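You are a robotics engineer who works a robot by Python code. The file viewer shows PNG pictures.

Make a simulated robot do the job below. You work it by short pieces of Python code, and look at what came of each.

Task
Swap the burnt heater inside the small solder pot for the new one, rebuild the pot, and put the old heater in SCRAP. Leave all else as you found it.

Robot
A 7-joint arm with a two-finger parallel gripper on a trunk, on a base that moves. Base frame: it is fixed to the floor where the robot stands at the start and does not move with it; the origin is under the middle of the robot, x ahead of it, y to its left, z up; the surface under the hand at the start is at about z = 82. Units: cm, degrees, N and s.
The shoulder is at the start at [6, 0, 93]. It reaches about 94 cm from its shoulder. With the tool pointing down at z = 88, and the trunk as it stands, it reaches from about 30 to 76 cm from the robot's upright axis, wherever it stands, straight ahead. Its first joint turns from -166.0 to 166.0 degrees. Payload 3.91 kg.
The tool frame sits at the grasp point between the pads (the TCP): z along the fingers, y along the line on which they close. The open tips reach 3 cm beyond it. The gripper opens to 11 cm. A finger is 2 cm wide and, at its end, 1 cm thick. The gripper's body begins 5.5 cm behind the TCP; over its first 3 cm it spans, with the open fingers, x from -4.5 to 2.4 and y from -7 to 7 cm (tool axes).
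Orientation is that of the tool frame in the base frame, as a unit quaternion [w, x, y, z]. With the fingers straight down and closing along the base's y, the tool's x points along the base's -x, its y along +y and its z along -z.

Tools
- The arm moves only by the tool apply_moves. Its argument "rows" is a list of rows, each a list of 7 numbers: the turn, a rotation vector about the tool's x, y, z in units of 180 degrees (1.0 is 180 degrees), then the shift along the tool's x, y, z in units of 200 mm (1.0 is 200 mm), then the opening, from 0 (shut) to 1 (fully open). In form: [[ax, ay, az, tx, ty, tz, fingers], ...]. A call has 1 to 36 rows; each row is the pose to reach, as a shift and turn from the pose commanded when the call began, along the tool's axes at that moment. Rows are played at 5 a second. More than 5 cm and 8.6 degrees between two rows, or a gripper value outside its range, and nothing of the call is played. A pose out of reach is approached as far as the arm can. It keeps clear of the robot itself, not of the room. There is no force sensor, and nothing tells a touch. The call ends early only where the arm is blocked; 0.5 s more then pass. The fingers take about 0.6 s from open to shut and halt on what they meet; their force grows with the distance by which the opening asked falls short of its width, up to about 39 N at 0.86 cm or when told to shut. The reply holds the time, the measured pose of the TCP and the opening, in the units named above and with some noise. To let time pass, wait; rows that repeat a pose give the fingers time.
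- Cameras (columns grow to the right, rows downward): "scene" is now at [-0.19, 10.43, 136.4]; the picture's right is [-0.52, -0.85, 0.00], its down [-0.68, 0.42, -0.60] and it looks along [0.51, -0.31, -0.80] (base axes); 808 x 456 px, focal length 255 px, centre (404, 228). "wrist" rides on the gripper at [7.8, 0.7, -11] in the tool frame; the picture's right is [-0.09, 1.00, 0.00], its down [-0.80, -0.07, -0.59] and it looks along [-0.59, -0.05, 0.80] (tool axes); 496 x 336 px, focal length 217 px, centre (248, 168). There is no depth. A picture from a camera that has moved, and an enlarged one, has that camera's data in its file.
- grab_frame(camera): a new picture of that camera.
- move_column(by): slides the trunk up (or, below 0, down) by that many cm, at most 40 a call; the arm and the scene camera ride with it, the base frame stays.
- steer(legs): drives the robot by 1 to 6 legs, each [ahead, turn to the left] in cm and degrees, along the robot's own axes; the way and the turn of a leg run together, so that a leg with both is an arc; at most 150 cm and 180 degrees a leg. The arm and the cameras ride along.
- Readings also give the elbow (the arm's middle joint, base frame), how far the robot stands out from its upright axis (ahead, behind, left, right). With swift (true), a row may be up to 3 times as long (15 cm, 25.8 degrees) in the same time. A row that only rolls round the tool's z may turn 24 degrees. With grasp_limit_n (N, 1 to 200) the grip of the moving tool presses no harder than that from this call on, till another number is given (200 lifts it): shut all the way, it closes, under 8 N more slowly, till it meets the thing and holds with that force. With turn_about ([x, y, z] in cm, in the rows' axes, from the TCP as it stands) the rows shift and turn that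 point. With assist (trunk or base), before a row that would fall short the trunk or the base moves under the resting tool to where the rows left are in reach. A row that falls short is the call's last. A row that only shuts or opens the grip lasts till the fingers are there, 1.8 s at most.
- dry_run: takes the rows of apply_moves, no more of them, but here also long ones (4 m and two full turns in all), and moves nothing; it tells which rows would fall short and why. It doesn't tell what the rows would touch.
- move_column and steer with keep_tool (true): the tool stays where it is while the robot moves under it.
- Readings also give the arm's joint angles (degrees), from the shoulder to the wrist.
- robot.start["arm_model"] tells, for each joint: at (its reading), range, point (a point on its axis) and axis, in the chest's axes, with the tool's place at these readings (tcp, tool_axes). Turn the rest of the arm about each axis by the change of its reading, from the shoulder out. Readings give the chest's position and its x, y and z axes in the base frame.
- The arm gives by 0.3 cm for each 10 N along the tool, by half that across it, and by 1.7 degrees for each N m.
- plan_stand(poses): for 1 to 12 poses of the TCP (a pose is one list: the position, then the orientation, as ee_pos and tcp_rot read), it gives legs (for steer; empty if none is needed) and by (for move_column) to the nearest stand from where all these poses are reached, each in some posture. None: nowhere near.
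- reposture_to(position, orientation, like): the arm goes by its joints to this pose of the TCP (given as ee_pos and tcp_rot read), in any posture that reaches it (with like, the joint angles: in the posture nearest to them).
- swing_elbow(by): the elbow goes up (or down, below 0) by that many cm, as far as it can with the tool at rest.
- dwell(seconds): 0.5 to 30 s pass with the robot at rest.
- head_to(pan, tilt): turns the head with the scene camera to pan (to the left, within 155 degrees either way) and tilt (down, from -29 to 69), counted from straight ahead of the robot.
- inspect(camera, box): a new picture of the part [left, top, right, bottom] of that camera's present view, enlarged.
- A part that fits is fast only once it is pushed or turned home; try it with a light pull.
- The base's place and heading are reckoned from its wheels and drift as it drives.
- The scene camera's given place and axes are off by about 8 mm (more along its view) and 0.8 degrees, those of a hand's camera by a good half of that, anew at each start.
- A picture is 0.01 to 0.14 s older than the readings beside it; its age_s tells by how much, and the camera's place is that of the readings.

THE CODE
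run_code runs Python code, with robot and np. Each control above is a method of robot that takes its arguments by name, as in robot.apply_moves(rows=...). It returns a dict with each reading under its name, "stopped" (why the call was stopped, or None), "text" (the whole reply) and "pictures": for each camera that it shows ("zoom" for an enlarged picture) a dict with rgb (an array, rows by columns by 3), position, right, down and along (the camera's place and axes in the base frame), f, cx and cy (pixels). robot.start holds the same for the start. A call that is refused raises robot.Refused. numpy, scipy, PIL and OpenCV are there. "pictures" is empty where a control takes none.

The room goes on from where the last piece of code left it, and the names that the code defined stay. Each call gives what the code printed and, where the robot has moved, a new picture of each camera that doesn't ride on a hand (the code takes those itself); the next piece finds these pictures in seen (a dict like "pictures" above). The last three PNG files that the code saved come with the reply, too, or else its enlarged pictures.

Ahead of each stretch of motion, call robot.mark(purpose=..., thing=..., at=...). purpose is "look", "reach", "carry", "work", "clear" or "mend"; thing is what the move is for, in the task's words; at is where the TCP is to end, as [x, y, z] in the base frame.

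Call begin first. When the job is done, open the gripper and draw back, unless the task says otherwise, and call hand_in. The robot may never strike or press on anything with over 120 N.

Request:
begin()

```text
The code runs in /workdir/runs/start0.
t: 0.0
ee_pos: [36.8, 18.44, 107.78]
tcp_rot: [0.001, 0.0, 1.0, 0.0]
gripper_width: 11.02
joint angles: [-23.6, -4.5, 6.6, 105.3, 0.5, 79.2, 30.1]
elbow: [6.47, 0.56, 131.21]
trunk travel left (down, up): [-37.5, 23.5]
robot x, y, heading: [-0.07, -0.29, 0.1]
stands out: [42.2, 25.0, 25.8, 25.8]
chest position: [0.05, 0.03, 92.93]
chest axes: [[1.0, 0.0, 0.0], [0.0, 1.0, -0.0001], [0.0, 0.0001, 1.0]]
head pan, tilt: [-31.5, 53.4]
at 0 s; pictures: scene
```

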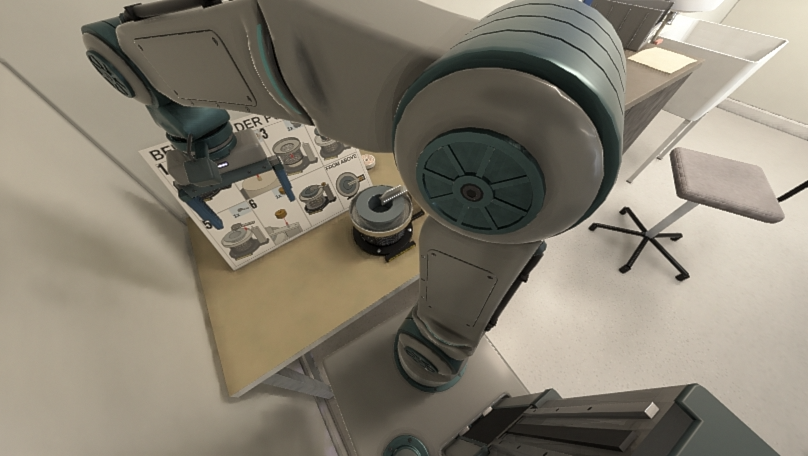

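```python
from PIL import Image
import json
print(robot.start.keys())
print(robot.start['arm_model'])
def save(p,name,scale=1):
    im=Image.fromarray(np.asarray(p['rgb']).astype(np.uint8))
    if scale!=1: im=im.resize((int(im.width*scale),int(im.height*scale)),Image.LANCZOS)
    im.save(name)
w=robot.grab_frame(camera='wrist')
print(w['text'])
pw=w['pictures']['wrist']
print({k:v for k,v in pw.items() if k!='rgb'})
save(pw,'w.png',2)
z=robot.inspect(camera='scene',box=[130,100,400,280])
print({k:v for k,v in z['pictures']['zoom'].items() if k!='rgb'}, z['pictures']['zoom']['rgb'].shape)
save(z['pictures']['zoom'],'z1.png')
z=robot.inspect(camera='scene',box=[320,150,450,280])
save(z['pictures']['zoom'],'z2.png')
```

```text
dict_keys(['stopped', 'text', 't', 'ee_pos', 'tcp_rot', 'gripper_width', 'joint angles', 'elbow', 'trunk travel left (down, up)', 'robot x, y, heading', 'stands out', 'chest position', 'chest axes', 'head pan, tilt', 'pictures', 'arm_model'])
{'at': [-23.64, -4.48, 6.63, 105.28, 0.53, 79.17, 30.14], 'range': [[-164.0, 164.0], [-84.0, 118.0], [-147.0, 147.0], [2.0, 147.0], [-164.0, 164.0], [-115.0, 115.0], [-172.0, 172.0]], 'point': [[6.0, -0.01, -15.99], [6.0, -0.01, 0.01], [5.18, -0.37, 11.37], [6.53, 0.7, 38.18], [16.64, 6.61, 39.79], [36.86, 18.35, 35.32], [36.86, 18.35, 28.32]], 'axis': [[0.0, 0.0001, -1.0], [-0.4009, 0.9161, 0.0001], [-0.0715, -0.0314, 0.9969], [-0.5037, 0.8638, -0.0089], [0.8493, 0.4933, -0.1879], [-0.5022, 0.8647, 0.0001], [0.0, 0.0002, -1.0]], 'slides': [False, False, False, False, False, False, False], 'tcp': [36.86, 18.35, 14.82], 'tool_axes': [[-1.0, -0.0001, 0.0], [-0.0001, 1.0, 0.0002], [0.0, 0.0002, -1.0]]}
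taken
{'position': array([ 28.91,  19.  , 118.69]), 'right': array([ 0.0873,  0.9962, -0.0023]), 'down': array([ 0.8008, -0.0688,  0.595 ]), 'along': array([ 0.5926, -0.0538, -0.8037]), 'f': 217.3, 'cx': 248.0, 'cy': 168.0, 'age_s': 0.039}
{'position': array([ -0.19,  10.43, 136.4 ]), 'right': array([-5.230e-01, -8.523e-01,  1.000e-04]), 'down': array([-0.6842,  0.4197, -0.5964]), 'along': array([ 0.5083, -0.312 , -0.8027]), 'f': 646.4, 'cx': 756.1, 'cy': 324.3, 'age_s': 0.035} (456, 808, 3)
at 0 s; pictures: w.png, z1.png, z2.png
```

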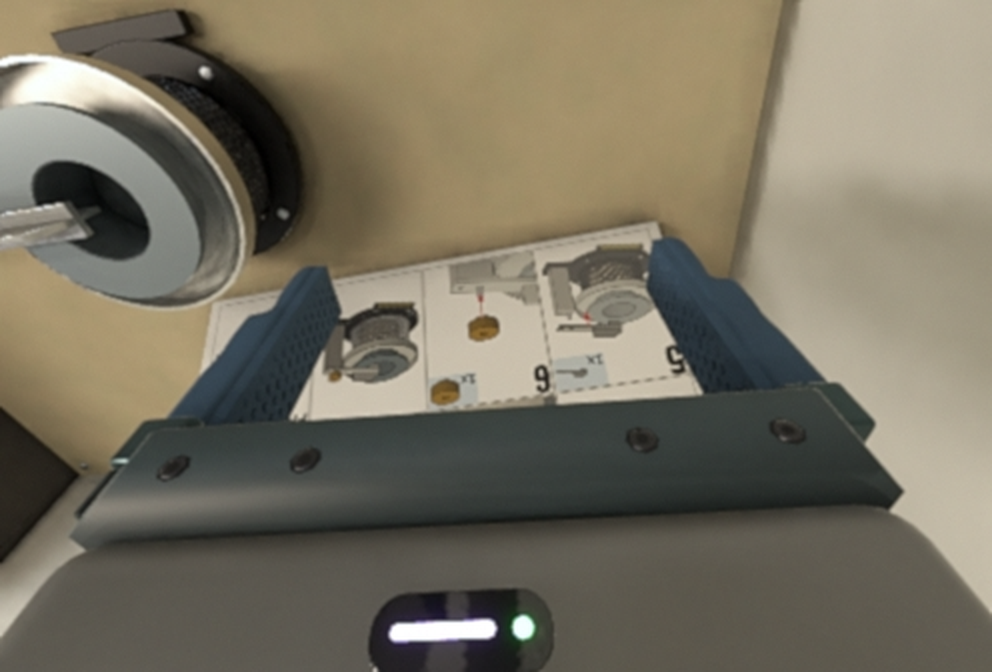

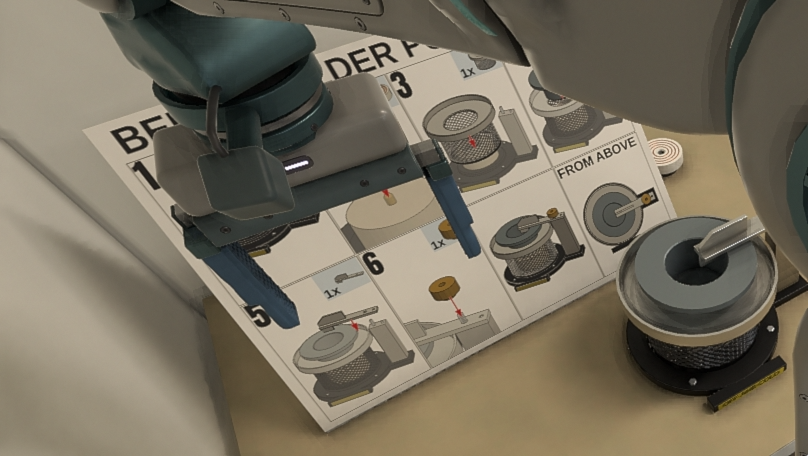

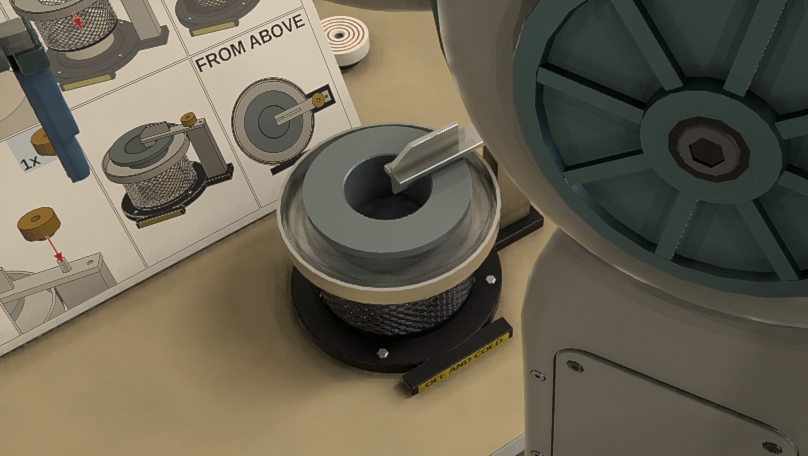

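```python
z=robot.inspect(camera='scene',box=[240,105,380,185]); save(z['pictures']['zoom'],'z1.png')
z=robot.inspect(camera='scene',box=[200,185,340,275]); save(z['pictures']['zoom'],'z2.png')
z=robot.inspect(camera='wrist',box=[140,100,360,220]); 
im=Image.fromarray(z['pictures']['zoom']['rgb']).rotate(180); im=im.resize((im.width*2,im.height*2),Image.LANCZOS); im.save('z3.png')
```

```text
at 0 s; pictures: z1.png, z2.png, z3.png
```

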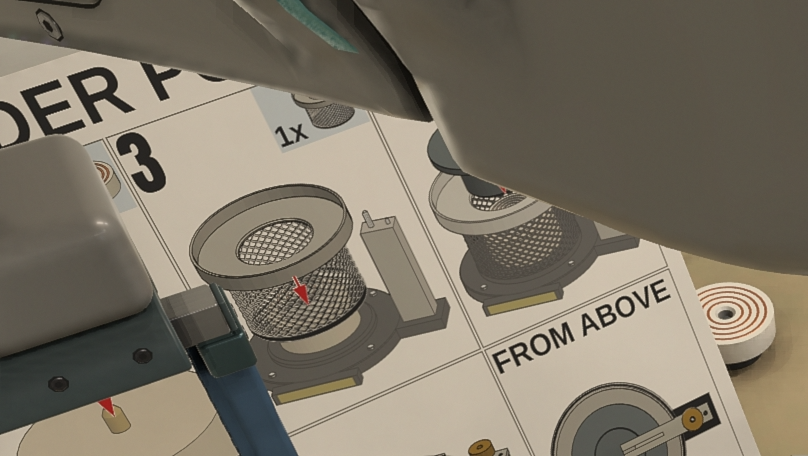

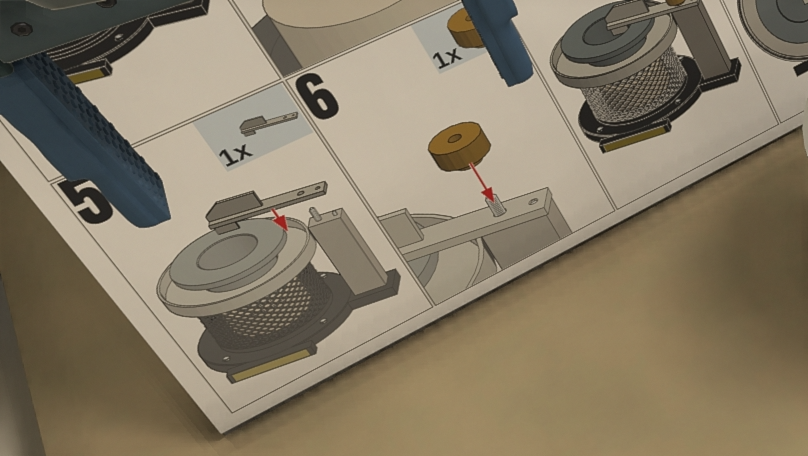

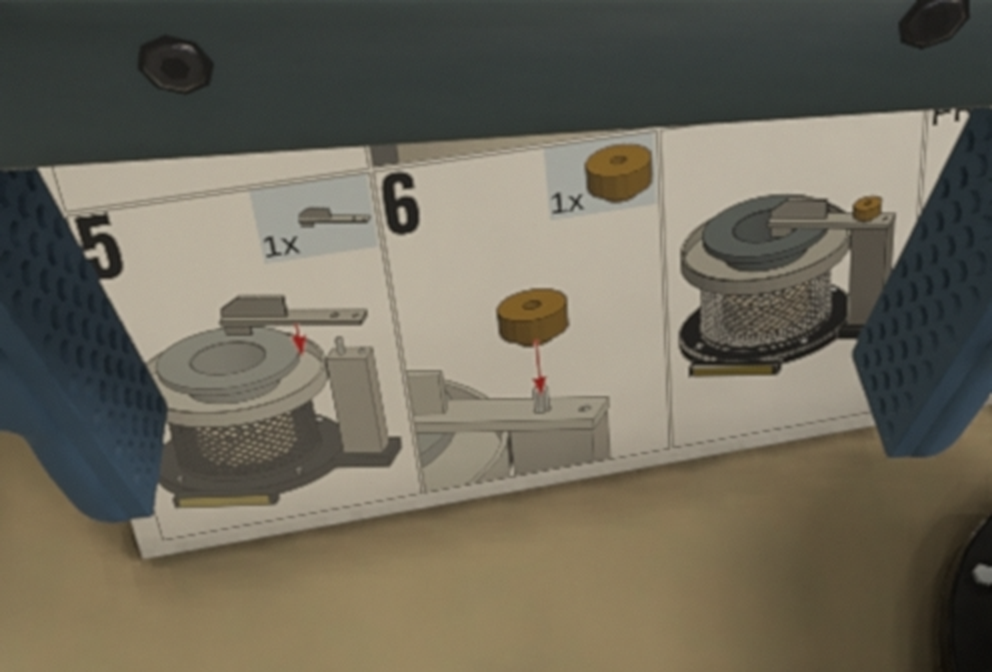

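```python
from scipy.spatial.transform import Rotation as Rot
def ray(p,u,v):
    d=np.array(p['along'])+np.array(p['right'])*(u-p['cx'])/p['f']+np.array(p['down'])*(v-p['cy'])/p['f']
    return np.array(p['position'],float),d/np.linalg.norm(d)
def onz(p,u,v,z):
    o,d=ray(p,u,v); return o+d*(z-o[2])/d[2]
def tri(*obs):
    A=np.zeros((3,3));b=np.zeros(3);rs=[]
    for p,u,v in obs:
        o,d=ray(p,u,v);M=np.eye(3)-np.outer(d,d);A+=M;b+=M@o;rs.append((o,M))
    x=np.linalg.solve(A,b)
    return x,[round(float(np.linalg.norm(M@(x-o))),2) for o,M in rs]
def proj(p,X):
    d=np.array(X,float)-p['position']
    z=d@p['along']
    return np.stack([p['cx']+p['f']*(d@p['right'])/z,p['cy']+p['f']*(d@p['down'])/z],-1)
np.set_printoptions(precision=2,suppress=True)
zs=robot.inspect(camera='scene',box=[320,150,450,280])['pictures']['zoom']
print('bolt1',tri((zs,383,353),(pw,103,36)))
print('cup centre',tri((zs,388,187),(pw,46,104)))
print('sheet corner',tri((robot.start['pictures']['scene'],234,271),(pw,329,111)))
print('heater',onz(zs,340,35,84))
s0=robot.start['pictures']['scene']
for uv in [(235,397),(417,280),(187,222),(700,62)]: print(uv,onz(s0,*uv,82))
```

```text
bolt1 (array([30.36, -1.27, 83.93]), [0.05, 0.05])
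cup centre (array([35.86, -5.48, 93.54]), [0.2, 0.2])
sheet corner (array([44.7 , 30.98, 81.94]), [0.81, 0.81])
heater [ 62.25 -13.95  84.  ]
(235, 397) [18.05 34.52 82.  ]
(417, 280) [19.95 -5.46 82.  ]
(187, 222) [66.65 38.21 82.  ]
(700, 62) [  45.3  -196.02   82.  ]
at 0 s; pictures: 008_zoom.png
```

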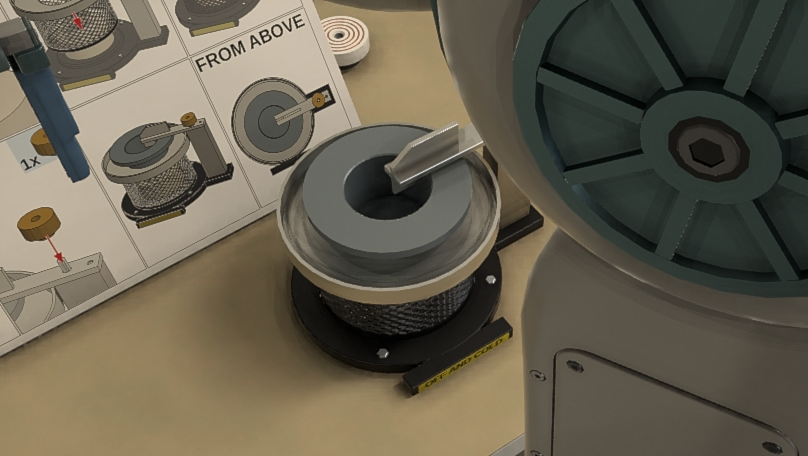

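```python
from scipy.optimize import least_squares
am=robot.start['arm_model']
Q0=np.array(am['at']);PT=np.array(am['point']);AX=np.array(am['axis']);AX/=np.linalg.norm(AX,axis=1)[:,None]
RNG=np.array(am['range'])
def fk(q,chest=np.array([0.05,0.03,92.93])):
    R=np.eye(3);t=np.zeros(3);pts=[]
    for i in range(7):
        pts.append(R@PT[i]+t+chest)
        Ri=Rot.from_rotvec(AX[i]*np.radians(q[i]-Q0[i])).as_matrix()
        t=t+R@(PT[i]-Ri@PT[i]);R=R@Ri
    return R@np.array(am['tcp'])+t+chest,R@np.array(am['tool_axes']).T,np.array(pts)
def Rdown(yaw=0):
    return Rot.from_euler('z',yaw,degrees=True).as_matrix()@np.diag([-1.,1,-1])
def quat(R):
    q=Rot.from_matrix(R).as_quat(); return [float(q[3]),float(q[0]),float(q[1]),float(q[2])]
def q2R(q): return Rot.from_quat([q[1],q[2],q[3],q[0]]).as_matrix()
def ik(P,R,q3,qi,chest=np.array([0.05,0.03,92.93]),j=2):
    def f(q):
        p,r,_=fk(q,chest)
        return np.r_[p-P,Rot.from_matrix(r.T@R).as_rotvec()*30,(q[j]-q3)*0.1]
    s=least_squares(f,np.clip(qi,RNG[:,0]+.1,RNG[:,1]-.1),bounds=(RNG[:,0],RNG[:,1]))
    return s.x,np.abs(s.fun).max()
def segd(a,b,c,d):
    s=np.linspace(0,1,60)[:,None]
    A=a+(b-a)*s;B=c+(d-c)*s
    return np.linalg.norm(A[:,None]-B[None],axis=2).min()
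cam=np.array([-0.19,10.43,136.4])
for yaw in [0]:
  q=Q0.copy()
  for q1 in [20,35,50,65,80,95,110]:
    q,e=ik(np.array([36,-15,108.]),Rdown(yaw),q1,q,j=0)
    p,r,pts=fk(q)
    print(q1,q.round(0),round(e,2),'elbow',pts[3],[ (round(segd(cam,np.array(T,float),pts[1],pts[3]),1),round(segd(cam,np.array(T,float),pts[3],pts[5]),1)) for T in [(36,-16,97),(36,-5,90),(40,-35,82)]])
```

```text
20 [ 20.  -8.  -6. 108.  -1.  80. -26.] 0.0 elbow [  4.36   0.23 131.08] [(np.float64(5.5), np.float64(6.1)), (np.float64(7.5), np.float64(8.1)), (np.float64(3.3), np.float64(4.6))]
35 [ 35.  -8.   7. 108.   1.  80. -28.] 0.0 elbow [  4.94   1.39 131.08] [(np.float64(4.3), np.float64(4.9)), (np.float64(6.4), np.float64(6.9)), (np.float64(2.2), np.float64(3.6))]
50 [ 50.  -9.  20. 108.   3.  80. -30.] 0.0 elbow [  5.61   2.6  131.03] [(np.float64(3.0), np.float64(3.6)), (np.float64(5.2), np.float64(5.7)), (np.float64(1.0), np.float64(2.6))]
65 [ 65. -10.  33. 108.   5.  80. -33.] 0.0 elbow [  6.46   4.01 130.91] [(np.float64(1.5), np.float64(2.3)), (np.float64(3.8), np.float64(4.5)), (np.float64(0.6), np.float64(2.3))]
80 [ 80. -12.  45. 108.   9.  80. -37.] 0.0 elbow [  7.73   5.87 130.63] [(np.float64(0.7), np.float64(2.0)), (np.float64(1.9), np.float64(3.4)), (np.float64(2.6), np.float64(3.3))]
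95 [ 95. -17.  55. 108.  14.  82. -44.] 0.0 elbow [  9.9    8.59 129.95] [(np.float64(3.8), np.float64(4.6)), (np.float64(0.9), np.float64(4.1)), (np.float64(5.8), np.float64(6.4))]
110 [110. -25.  61. 108.  22.  85. -54.] 0.0 elbow [ 14.14  12.6  128.07] [(np.float64(8.6), np.float64(9.6)), (np.float64(4.5), np.float64(8.6)), (np.float64(10.9), np.float64(12.1))]
at 0 s; pictures: none, as the robot has not moved
```

```python
for col in [0,10,20]:
  ch=np.array([0.05,0.03,92.93+col]);cam=np.array([-0.19,10.43,136.4+col])
  print('col',col)
  q=Q0.copy()
  for q3 in [0,-20,-40,-50,-60,-70,-80,-90,-100]:
    best=None
    for qi in [q,np.array([90,30,-70,100,30,90,-30.])]:
        qq,e=ik(np.array([36,-15,108.]),Rdown(0),q3,qi,chest=ch,j=2)
        p,r,pts=fk(qq,ch)
        if e<.05: print(q3,qq.round(0),'elbow',pts[3].round(0),[ (float(round(segd(cam,np.array(T,float),pts[1],pts[3]),1)),float(round(segd(cam,np.array(T,float),pts[3],pts[5]),1))) for T in [(36,-16,97),(36,-5,90),(40,-35,82)]])
```

```text
col 0
0 [ 27.  -8.  -0. 108.  -0.  80. -27.] elbow [  5.   1. 131.] [(5.0, 5.5), (7.1, 7.6), (2.8, 4.1)]
0 [ 27.  -8.  -0. 108.  -0.  80. -27.] elbow [  5.   1. 131.] [(5.0, 5.5), (7.1, 7.6), (2.8, 4.1)]
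-20 [  4.  -9. -20. 108.  -3.  80. -23.] elbow [  4.  -1. 131.] [(6.8, 7.5), (8.8, 9.5), (4.4, 5.9)]
-20 [  4.  -9. -20. 108.  -3.  80. -23.] elbow [  4.  -1. 131.] [(6.8, 7.5), (8.8, 9.5), (4.4, 5.9)]
-40 [-20. -11. -40. 108.  -7.  80. -18.] elbow [  3.  -4. 131.] [(9.2, 10.0), (11.2, 12.3), (6.4, 8.2)]
-40 [-20. -11. -40. 108.  -7.  80. -18.] elbow [  3.  -4. 131.] [(9.2, 10.0), (11.2, 12.3), (6.4, 8.2)]
-50 [-34. -14. -50. 108. -11.  81. -13.] elbow [  2.  -6. 130.] [(11.0, 12.0), (13.1, 14.7), (8.0, 9.9)]
-50 [-34. -14. -50. 108. -11.  81. -13.] elbow [  2.  -6. 130.] [(11.0, 12.0), (13.1, 14.7), (8.0, 9.9)]
-60 [-54. -23. -60. 108. -20.  84.  -2.] elbow [  1. -13. 129.] [(14.9, 15.6), (16.6, 20.0), (11.2, 13.3)]
-60 [-54. -23. -60. 108. -20.  84.  -2.] elbow [  1. -13. 129.] [(14.9, 15.6), (16.6, 20.0), (11.2, 13.3)]
col 10
0 [ 27.  -5.  -0. 122.  -0.  63. -27.] elbow [  7.  -0. 141.] [(4.7, 7.0), (7.2, 9.1), (2.0, 5.9)]
0 [ 27.  -5.  -0. 122.  -0.  63. -27.] elbow [  7.  -0. 141.] [(4.7, 7.0), (7.2, 9.1), (2.0, 5.9)]
-20 [  5.  -5. -20. 122.  -2.  63. -24.] elbow [  6.  -1. 141.] [(5.5, 7.8), (8.0, 10.0), (2.9, 6.6)]
-20 [  5.  -5. -20. 122.  -2.  63. -24.] elbow [  6.  -1. 141.] [(5.5, 7.8), (8.0, 10.0), (2.9, 6.6)]
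-40 [-16.  -6. -40. 122.  -5.  63. -21.] elbow [  5.  -3. 141.] [(6.7, 9.1), (9.1, 11.2), (3.9, 7.6)]
-40 [-16.  -6. -40. 122.  -5.  63. -21.] elbow [  5.  -3. 141.] [(6.7, 9.1), (9.1, 11.2), (3.9, 7.6)]
-50 [-28.  -8. -50. 122.  -7.  63. -19.] elbow [  5.  -4. 141.] [(7.6, 10.1), (9.9, 12.3), (4.7, 8.5)]
-50 [-28.  -8. -50. 122.  -7.  63. -19.] elbow [  5.  -4. 141.] [(7.6, 10.1), (9.9, 12.3), (4.7, 8.5)]
-60 [-40. -10. -60. 122. -10.  64. -15.] elbow [  4.  -6. 141.] [(9.0, 11.9), (11.3, 14.1), (6.0, 10.0)]
-60 [-40. -10. -60. 122. -10.  64. -15.] elbow [  4.  -6. 141.] [(9.0, 11.9), (11.3, 14.1), (6.0, 10.0)]
-70 [-58. -21. -70. 122. -22.  67.  -2.] elbow [  2. -12. 139.] [(12.8, 15.7), (14.7, 20.0), (9.4, 13.2)]
-70 [-58. -21. -70. 122. -22.  67.  -2.] elbow [  2. -12. 139.] [(12.8, 15.7), (14.7, 20.0), (9.4, 13.2)]
col 20
0 [ 27.   4.  -0. 132.  -0.  45. -27.] elbow [ 12.  -3. 151.] [(4.1, 10.9), (7.3, 13.1), (0.8, 10.0)]
0 [ 27.   4.  -0. 132.  -0.  45. -27.] elbow [ 12.  -3. 151.] [(4.1, 10.9), (7.3, 13.1), (0.8, 10.0)]
-20 [  7.   4. -20. 132.   2.  45. -29.] elbow [ 12.  -2. 151.] [(3.6, 10.6), (6.9, 12.7), (0.4, 9.8)]
-20 [  7.   4. -20. 132.   2.  45. -29.] elbow [ 12.  -2. 151.] [(3.6, 10.6), (6.9, 12.7), (0.4, 9.8)]
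-40 [-12.   5. -40. 132.   4.  45. -31.] elbow [ 12.  -1. 151.] [(3.0, 10.2), (6.3, 12.3), (0.5, 9.6)]
-40 [-12.   5. -40. 132.   4.  45. -31.] elbow [ 12.  -1. 151.] [(3.0, 10.2), (6.3, 12.3), (0.5, 9.6)]
-50 [-21.   5. -50. 132.   6.  45. -33.] elbow [ 13.  -0. 151.] [(2.5, 10.0), (5.9, 12.0), (0.9, 9.6)]
-50 [-21.   5. -50. 132.   6.  45. -33.] elbow [ 13.  -0. 151.] [(2.5, 10.0), (5.9, 12.0), (0.9, 9.6)]
-60 [-30.   7. -60. 132.   8.  45. -35.] elbow [ 13.   0. 150.] [(1.8, 9.8), (5.3, 11.6), (1.6, 9.5)]
-60 [-30.   7. -60. 132.   8.  45. -35.] elbow [ 13.   0. 150.] [(1.8, 9.8), (5.3, 11.6), (1.6, 9.5)]
-70 [-39.   9. -70. 132.  12.  46. -39.] elbow [ 14.   2. 150.] [(0.7, 9.6), (4.3, 11.2), (2.7, 9.8)]
-70 [-39.   9. -70. 132.  12.  46. -39.] elbow [ 14.   2. 150.] [(0.7, 9.6), (4.3, 11.2), (2.7, 9.8)]
-80 [-46.  15. -80. 132.  20.  48. -47.] elbow [ 16.   5. 149.] [(1.7, 10.2), (2.4, 11.2), (5.0, 11.0)]
-80 [-46.  15. -80. 132.  20.  48. -47.] elbow [ 16.   5. 149.] [(1.7, 10.2), (2.4, 11.2), (5.0, 11.0)]
-90 [-49.  28. -90. 132.  35.  54. -63.] elbow [ 21.  11. 147.] [(6.2, 13.9), (1.4, 14.1), (9.8, 16.1)]
-90 [-49.  28. -90. 132.  35.  54. -63.] elbow [ 21.  11. 147.] [(6.2, 13.9), (1.4, 14.1), (9.8, 16.1)]
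-100 [ -46.   50. -100.  132.   53.   71.  -83.] elbow [ 29.  18. 138.] [(11.0, 15.9), (5.0, 17.3), (14.7, 18.3)]
-100 [ -46.   50. -100.  132.   53.   71.  -83.] elbow [ 29.  18. 138.] [(11.0, 15.9), (5.0, 17.3), (14.7, 18.3)]
at 0 s; pictures: none, as the robot has not moved
```

```python
qq,e=ik(np.array([36,-15,110.]),Rdown(0),-54,np.array([-54,-23,-60,108,-20,84,-2.]),j=0)
print(qq,e,fk(qq)[2][3])
robot.mark(purpose='reach',thing='brass nut of the solder pot',at=[36,-15,110])
try:
    r=robot.reposture_to(position=[36,-15,110],orientation=quat(Rdown(0)),like=[float(x) for x in qq])
    print(r['text'])
except robot.Refused as ex: print('refused',ex)
w1=robot.grab_frame(camera='wrist')['pictures']['wrist']; save(w1,'w.png',2)
```

```text
[-54.   -23.18 -59.06 105.35 -19.76  87.24  -1.91] 6.394884621840902e-14 [  0.93 -12.54 128.63]
t: 2.5
ee_pos: [35.94, -15.09, 110.05]
tcp_rot: [-0.002, 0.001, 1.0, 0.0]
gripper_width: 11.02
joint angles: [-50.6, -20.9, -58.2, 105.2, -17.6, 86.5, -4.6]
elbow: [0.79, -11.28, 129.3]
trunk travel left (down, up): [-37.5, 23.5]
robot x, y, heading: [-0.07, -0.29, 0.1]
stands out: [40.5, 25.0, 25.8, 25.8]
chest position: [0.06, 0.02, 92.9]
chest axes: [[1.0, 0.0, -0.0002], [0.0, 1.0, 0.0], [0.0002, 0.0, 1.0]]
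head pan, tilt: [-31.5, 53.4]
at 2 s; pictures: scene, w.png
```

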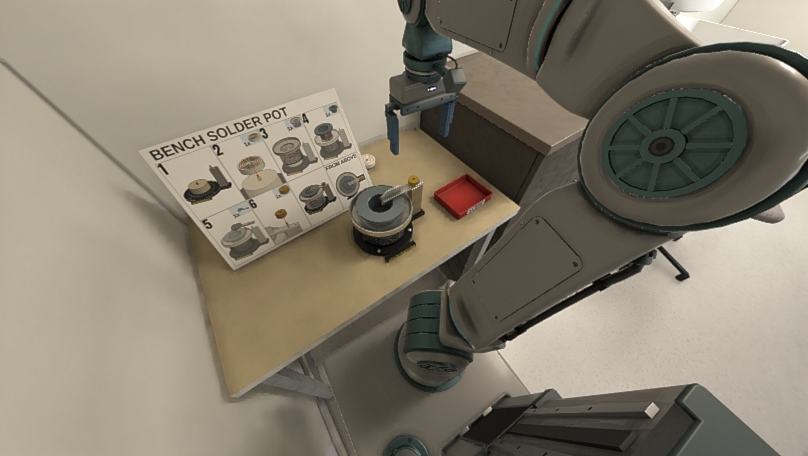

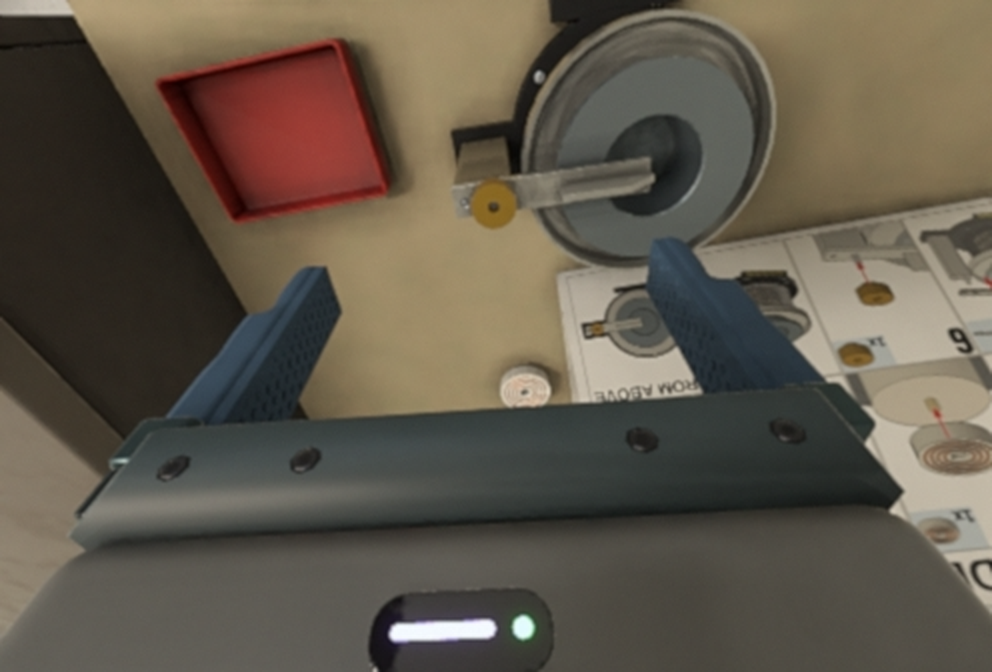

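```python
def zoom(cam,box,name=None,scale=1,rot=0):
    p=robot.inspect(camera=cam,box=[int(b) for b in box])['pictures']['zoom']
    if name:
        im=Image.fromarray(p['rgb'])
        if scale!=1: im=im.resize((int(im.width*scale),int(im.height*scale)),Image.LANCZOS)
        if rot: im=im.rotate(rot,expand=True)
        im.save(name)
    return p
zoom('scene',[150,130,295,212],'z1.png',1.5)
zoom('scene',[240,95,385,177],'z2.png',1.5)
zp=zoom('scene',[335,165,480,265],'z3.png',1.5)
```

```text
at 2 s; pictures: z1.png, z2.png, z3.png
```

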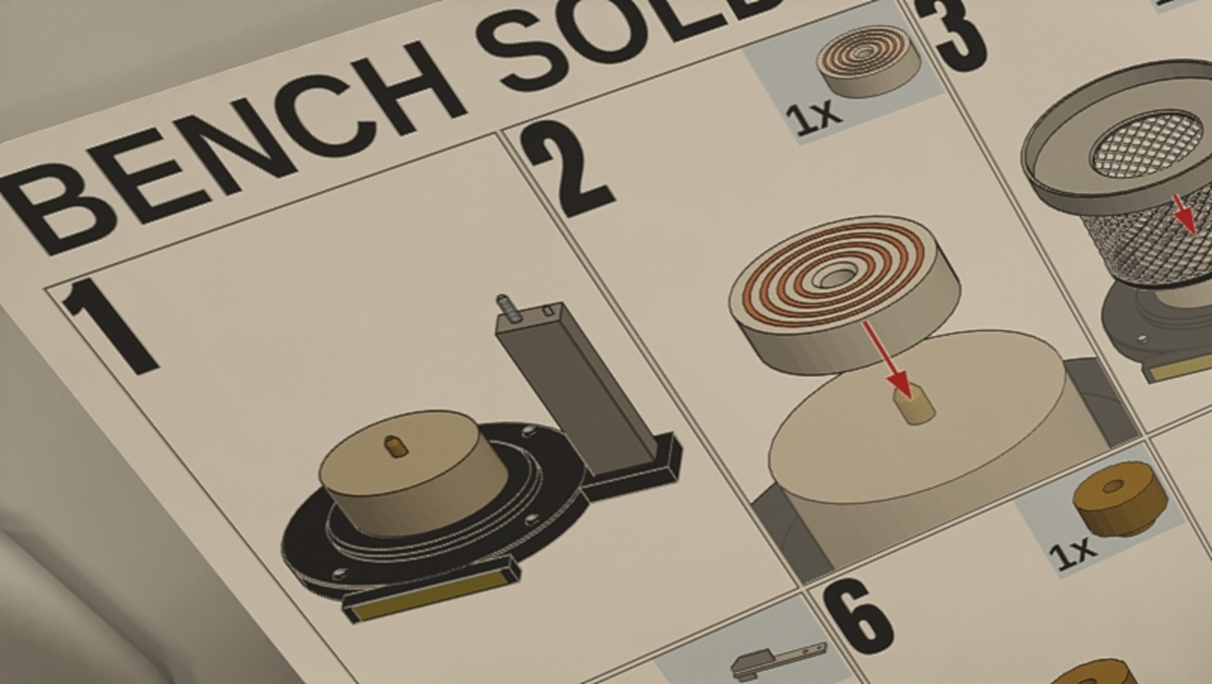

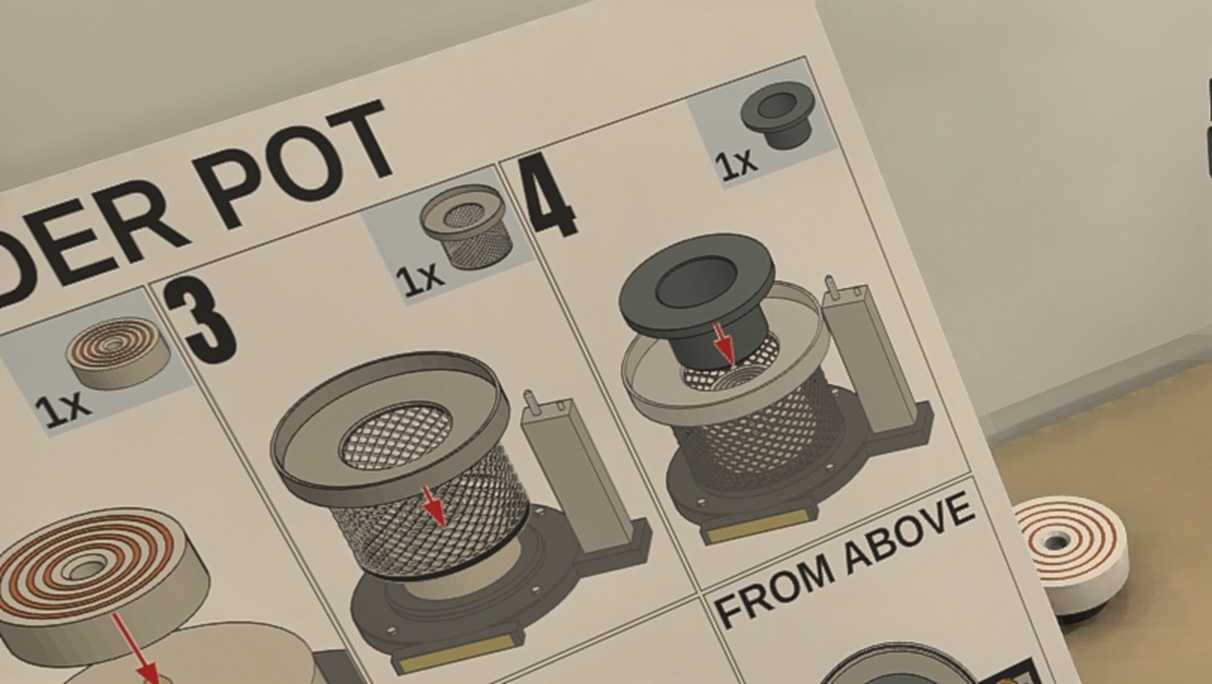

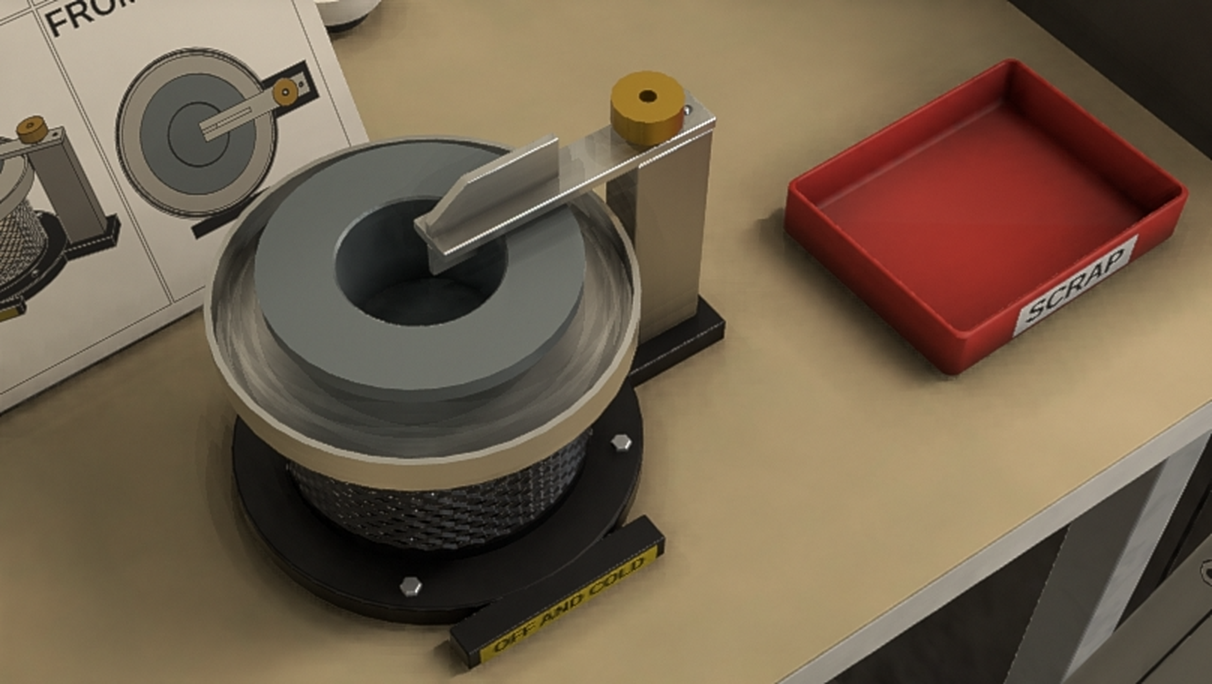

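```python
zn=zoom('scene',[380,168,440,202],'z1.png',1.5)
wn=zoom('wrist',[215,55,340,140],'z2.png',2.4)
zoom('scene',[260,178,380,246],'z3.png',1.5)
print({k:v for k,v in wn.items() if k!='rgb'},wn['rgb'].shape)
```

```text
{'position': array([ 28.14, -14.37, 120.94]), 'right': array([0.09, 1.  , 0.  ]), 'down': array([ 0.8 , -0.07,  0.59]), 'along': array([ 0.59, -0.05, -0.81]), 'f': 859.0, 'cx': 131.4, 'cy': 446.7, 'age_s': 0.027} (336, 496, 3)
at 2 s; pictures: z1.png, z2.png, z3.png
```

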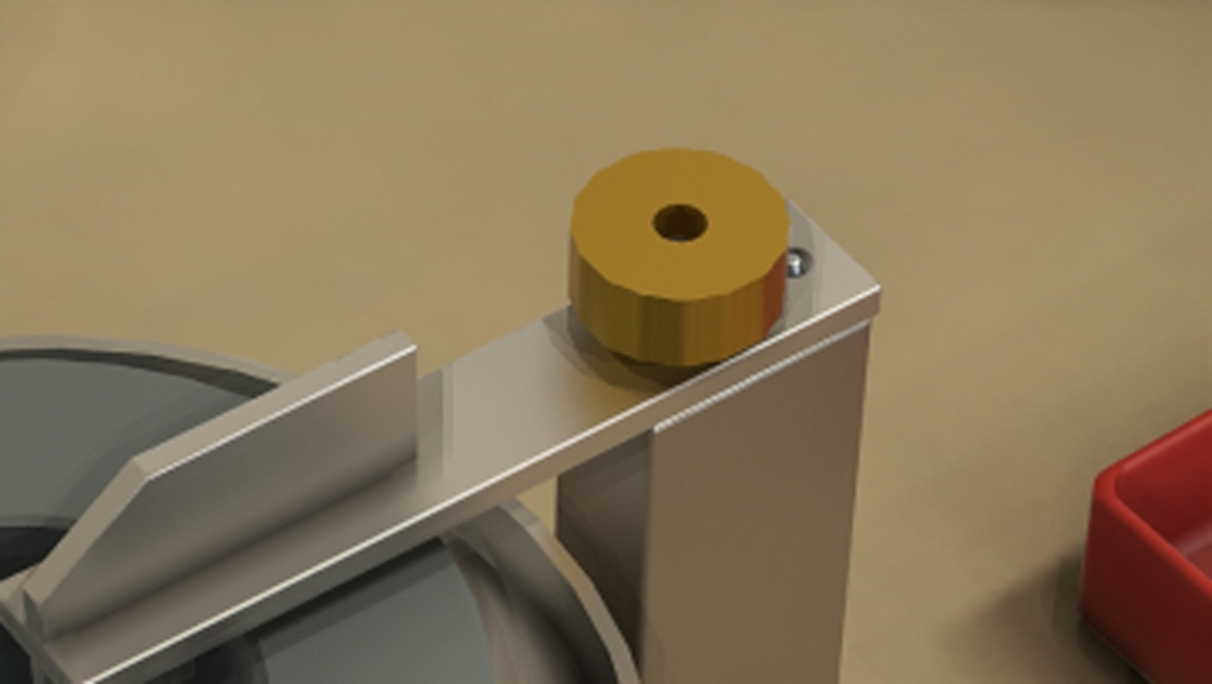

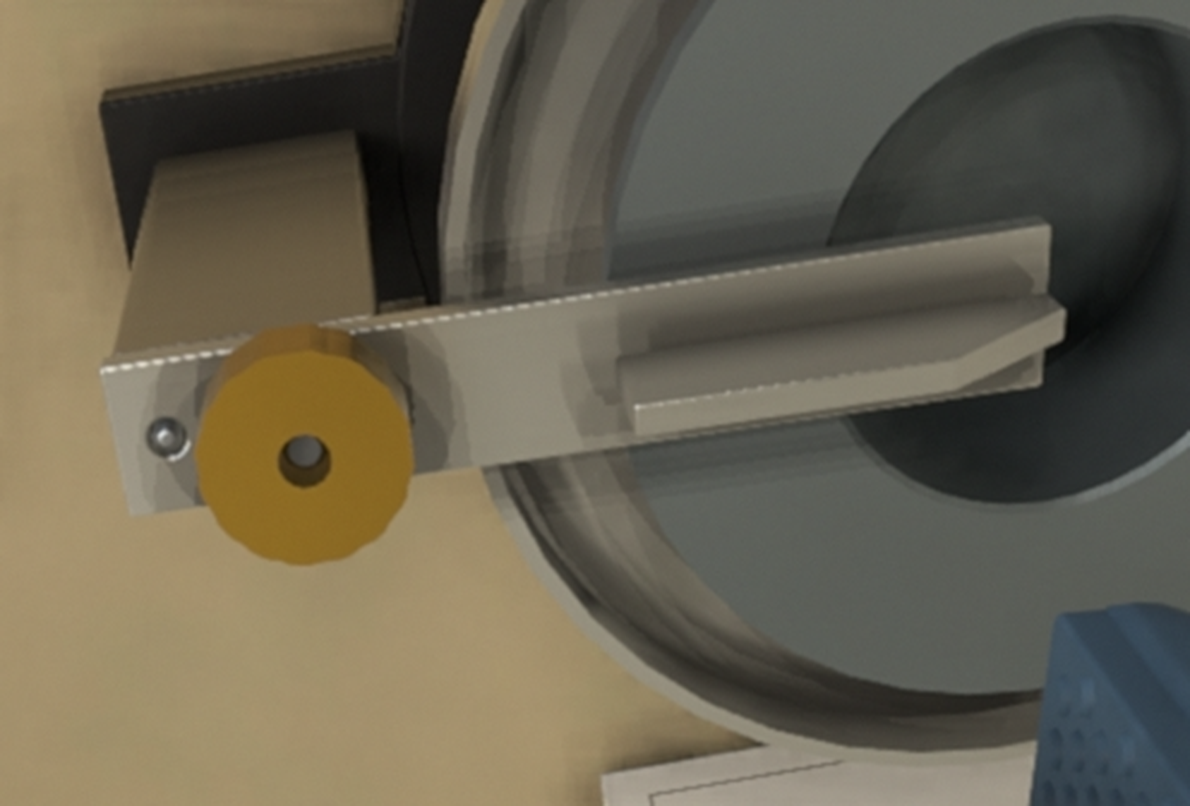

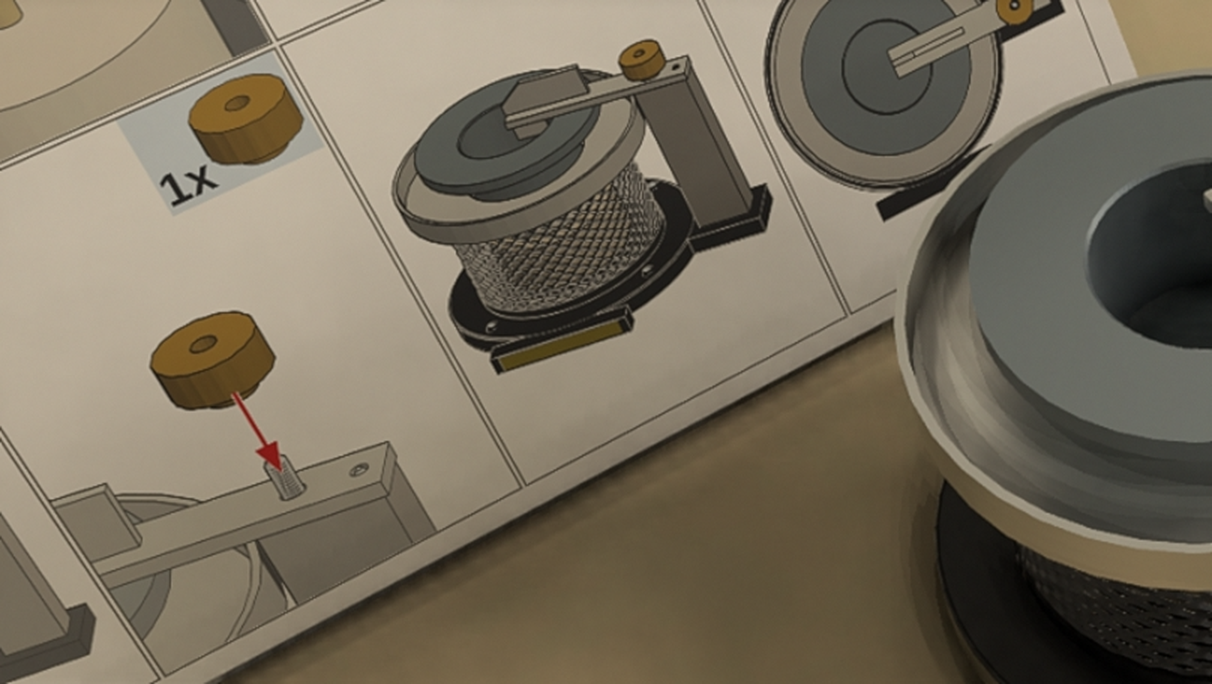

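```python
zoom('scene',[200,158,228,174],'z1.png',1.3)
zoom('scene',[274,216,302,232],'z2.png',1.3)
zoom('wrist',[400,110,460,160],'z3.png',2,180)
S=lambda u,v:(zn,u/1.5,v/1.5)
W=lambda u,v:(wn,u/2.4,v/2.4)
print('nut top',tri(S(680,222),W(305,461)))
print('dowel',tri(S(796,262),W(166,437)))
print('arm corner near right',tri(S(880,287),W(103,371)))
print('fin top right near',tri(S(416,346),W(635,408)))
print('fin top left near',tri(S(148,478),W(953,364)))
print('arm near left',tri((zp,445/1.5,253/1.5),W(1050,226)))
print('foot corner',tri((zp,724/1.5,322/1.5),W(103,103)))
```

```text
nut top (array([ 37.57, -15.37,  94.51]), [0.07, 0.07])
dowel (array([ 37.72, -17.28,  92.8 ]), [0.01, 0.01])
arm corner near right (array([ 36.8 , -17.97,  92.76]), [0.05, 0.05])
fin top right near (array([ 36.93, -11.23,  95.18]), [0.18, 0.18])
fin top left near (array([36.55, -7.45, 95.46]), [0.26, 0.26])
arm near left (array([35.49, -5.95, 93.9 ]), [0.23, 0.23])
foot corner (array([ 35.55, -18.5 ,  82.33]), [0.22, 0.22])
at 2 s; pictures: z1.png, z2.png, z3.png
```

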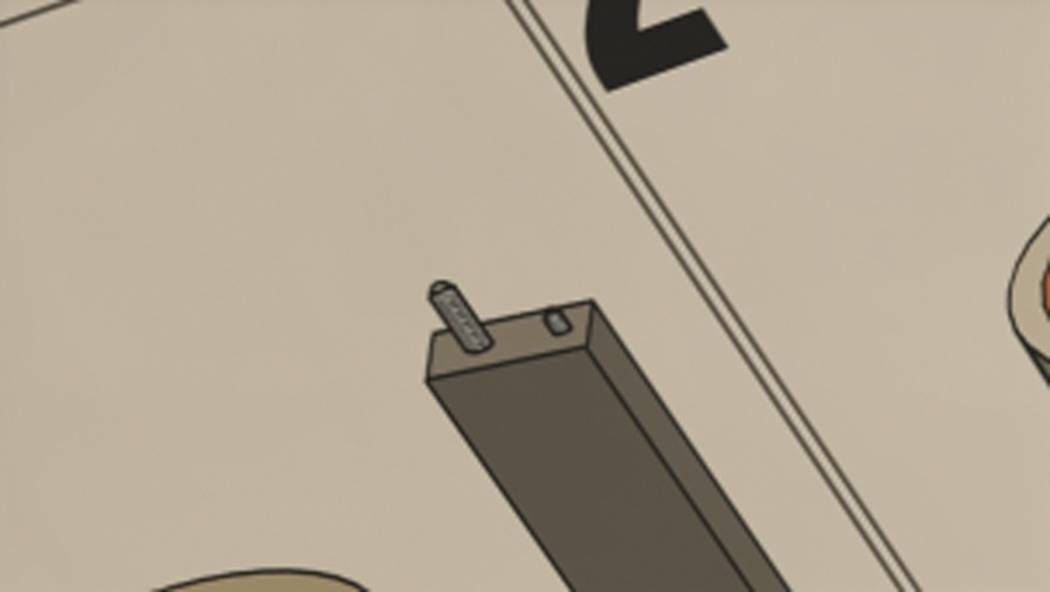

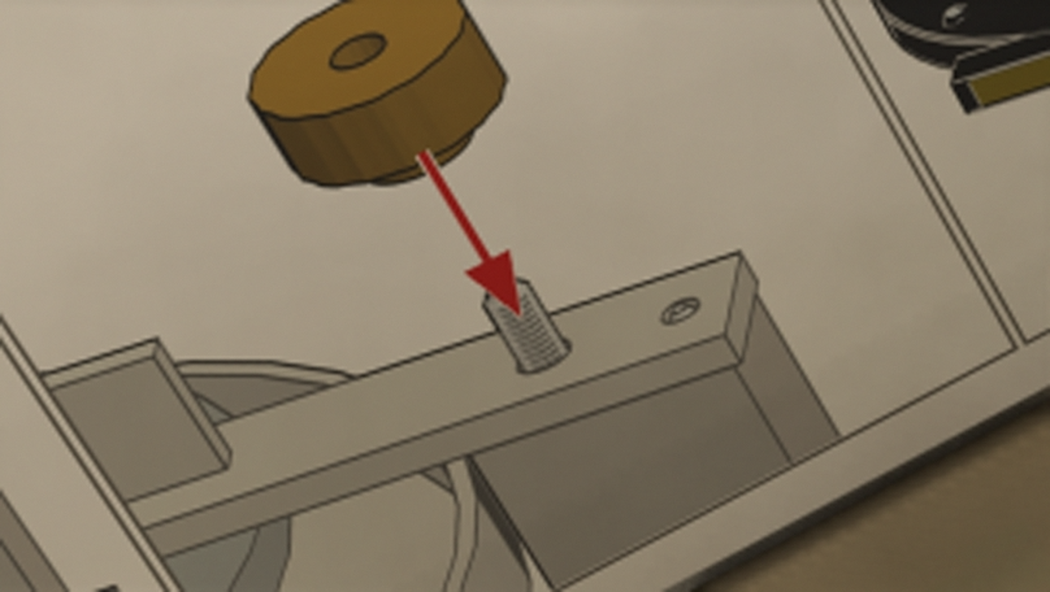

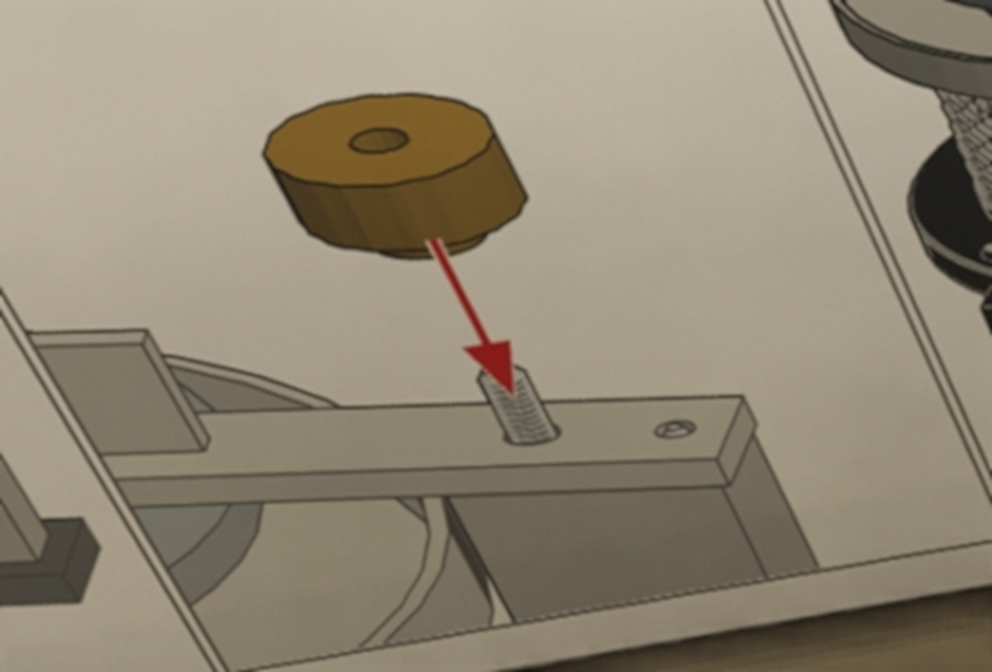

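```python
import cv2
st=dict(r)
def pose(r): return np.array(r['ee_pos'],float),q2R(r['tcp_rot'])
print(r['ee_pos'],r['tcp_rot'])
def draw(p,pts,name,scale=2,lines=None):
    im=cv2.resize(np.ascontiguousarray(p['rgb']),None,fx=scale,fy=scale,interpolation=cv2.INTER_CUBIC)
    for X in pts:
        u,v=proj(p,X)*scale
        cv2.drawMarker(im,(int(round(u)),int(round(v))),(255,0,0),cv2.MARKER_CROSS,9,1)
    for L in (lines or []):
        uv=(proj(p,L)*scale*16).round().astype(np.int32)
        cv2.polylines(im,[uv],False,(0,255,0),1,cv2.LINE_AA,4)
    Image.fromarray(im).save(name)
P,R=pose(r)
tips=[P+R@np.array([x,y,3]) for x in (-1,1) for y in (-6.5,-5.5,5.5,6.5)]
fl=zoom('wrist',[130,120,190,160]);draw(fl,tips,'z1.png')
fr=zoom('wrist',[310,108,370,148]);draw(fr,tips,'z2.png')
fs=zoom('scene',[370,95,480,160]);draw(fs,tips,'z3.png',1.5)
```

```text
[35.94, -15.09, 110.05] [-0.002, 0.001, 1.0, 0.0]
at 2 s; pictures: z1.png, z2.png, z3.png
```

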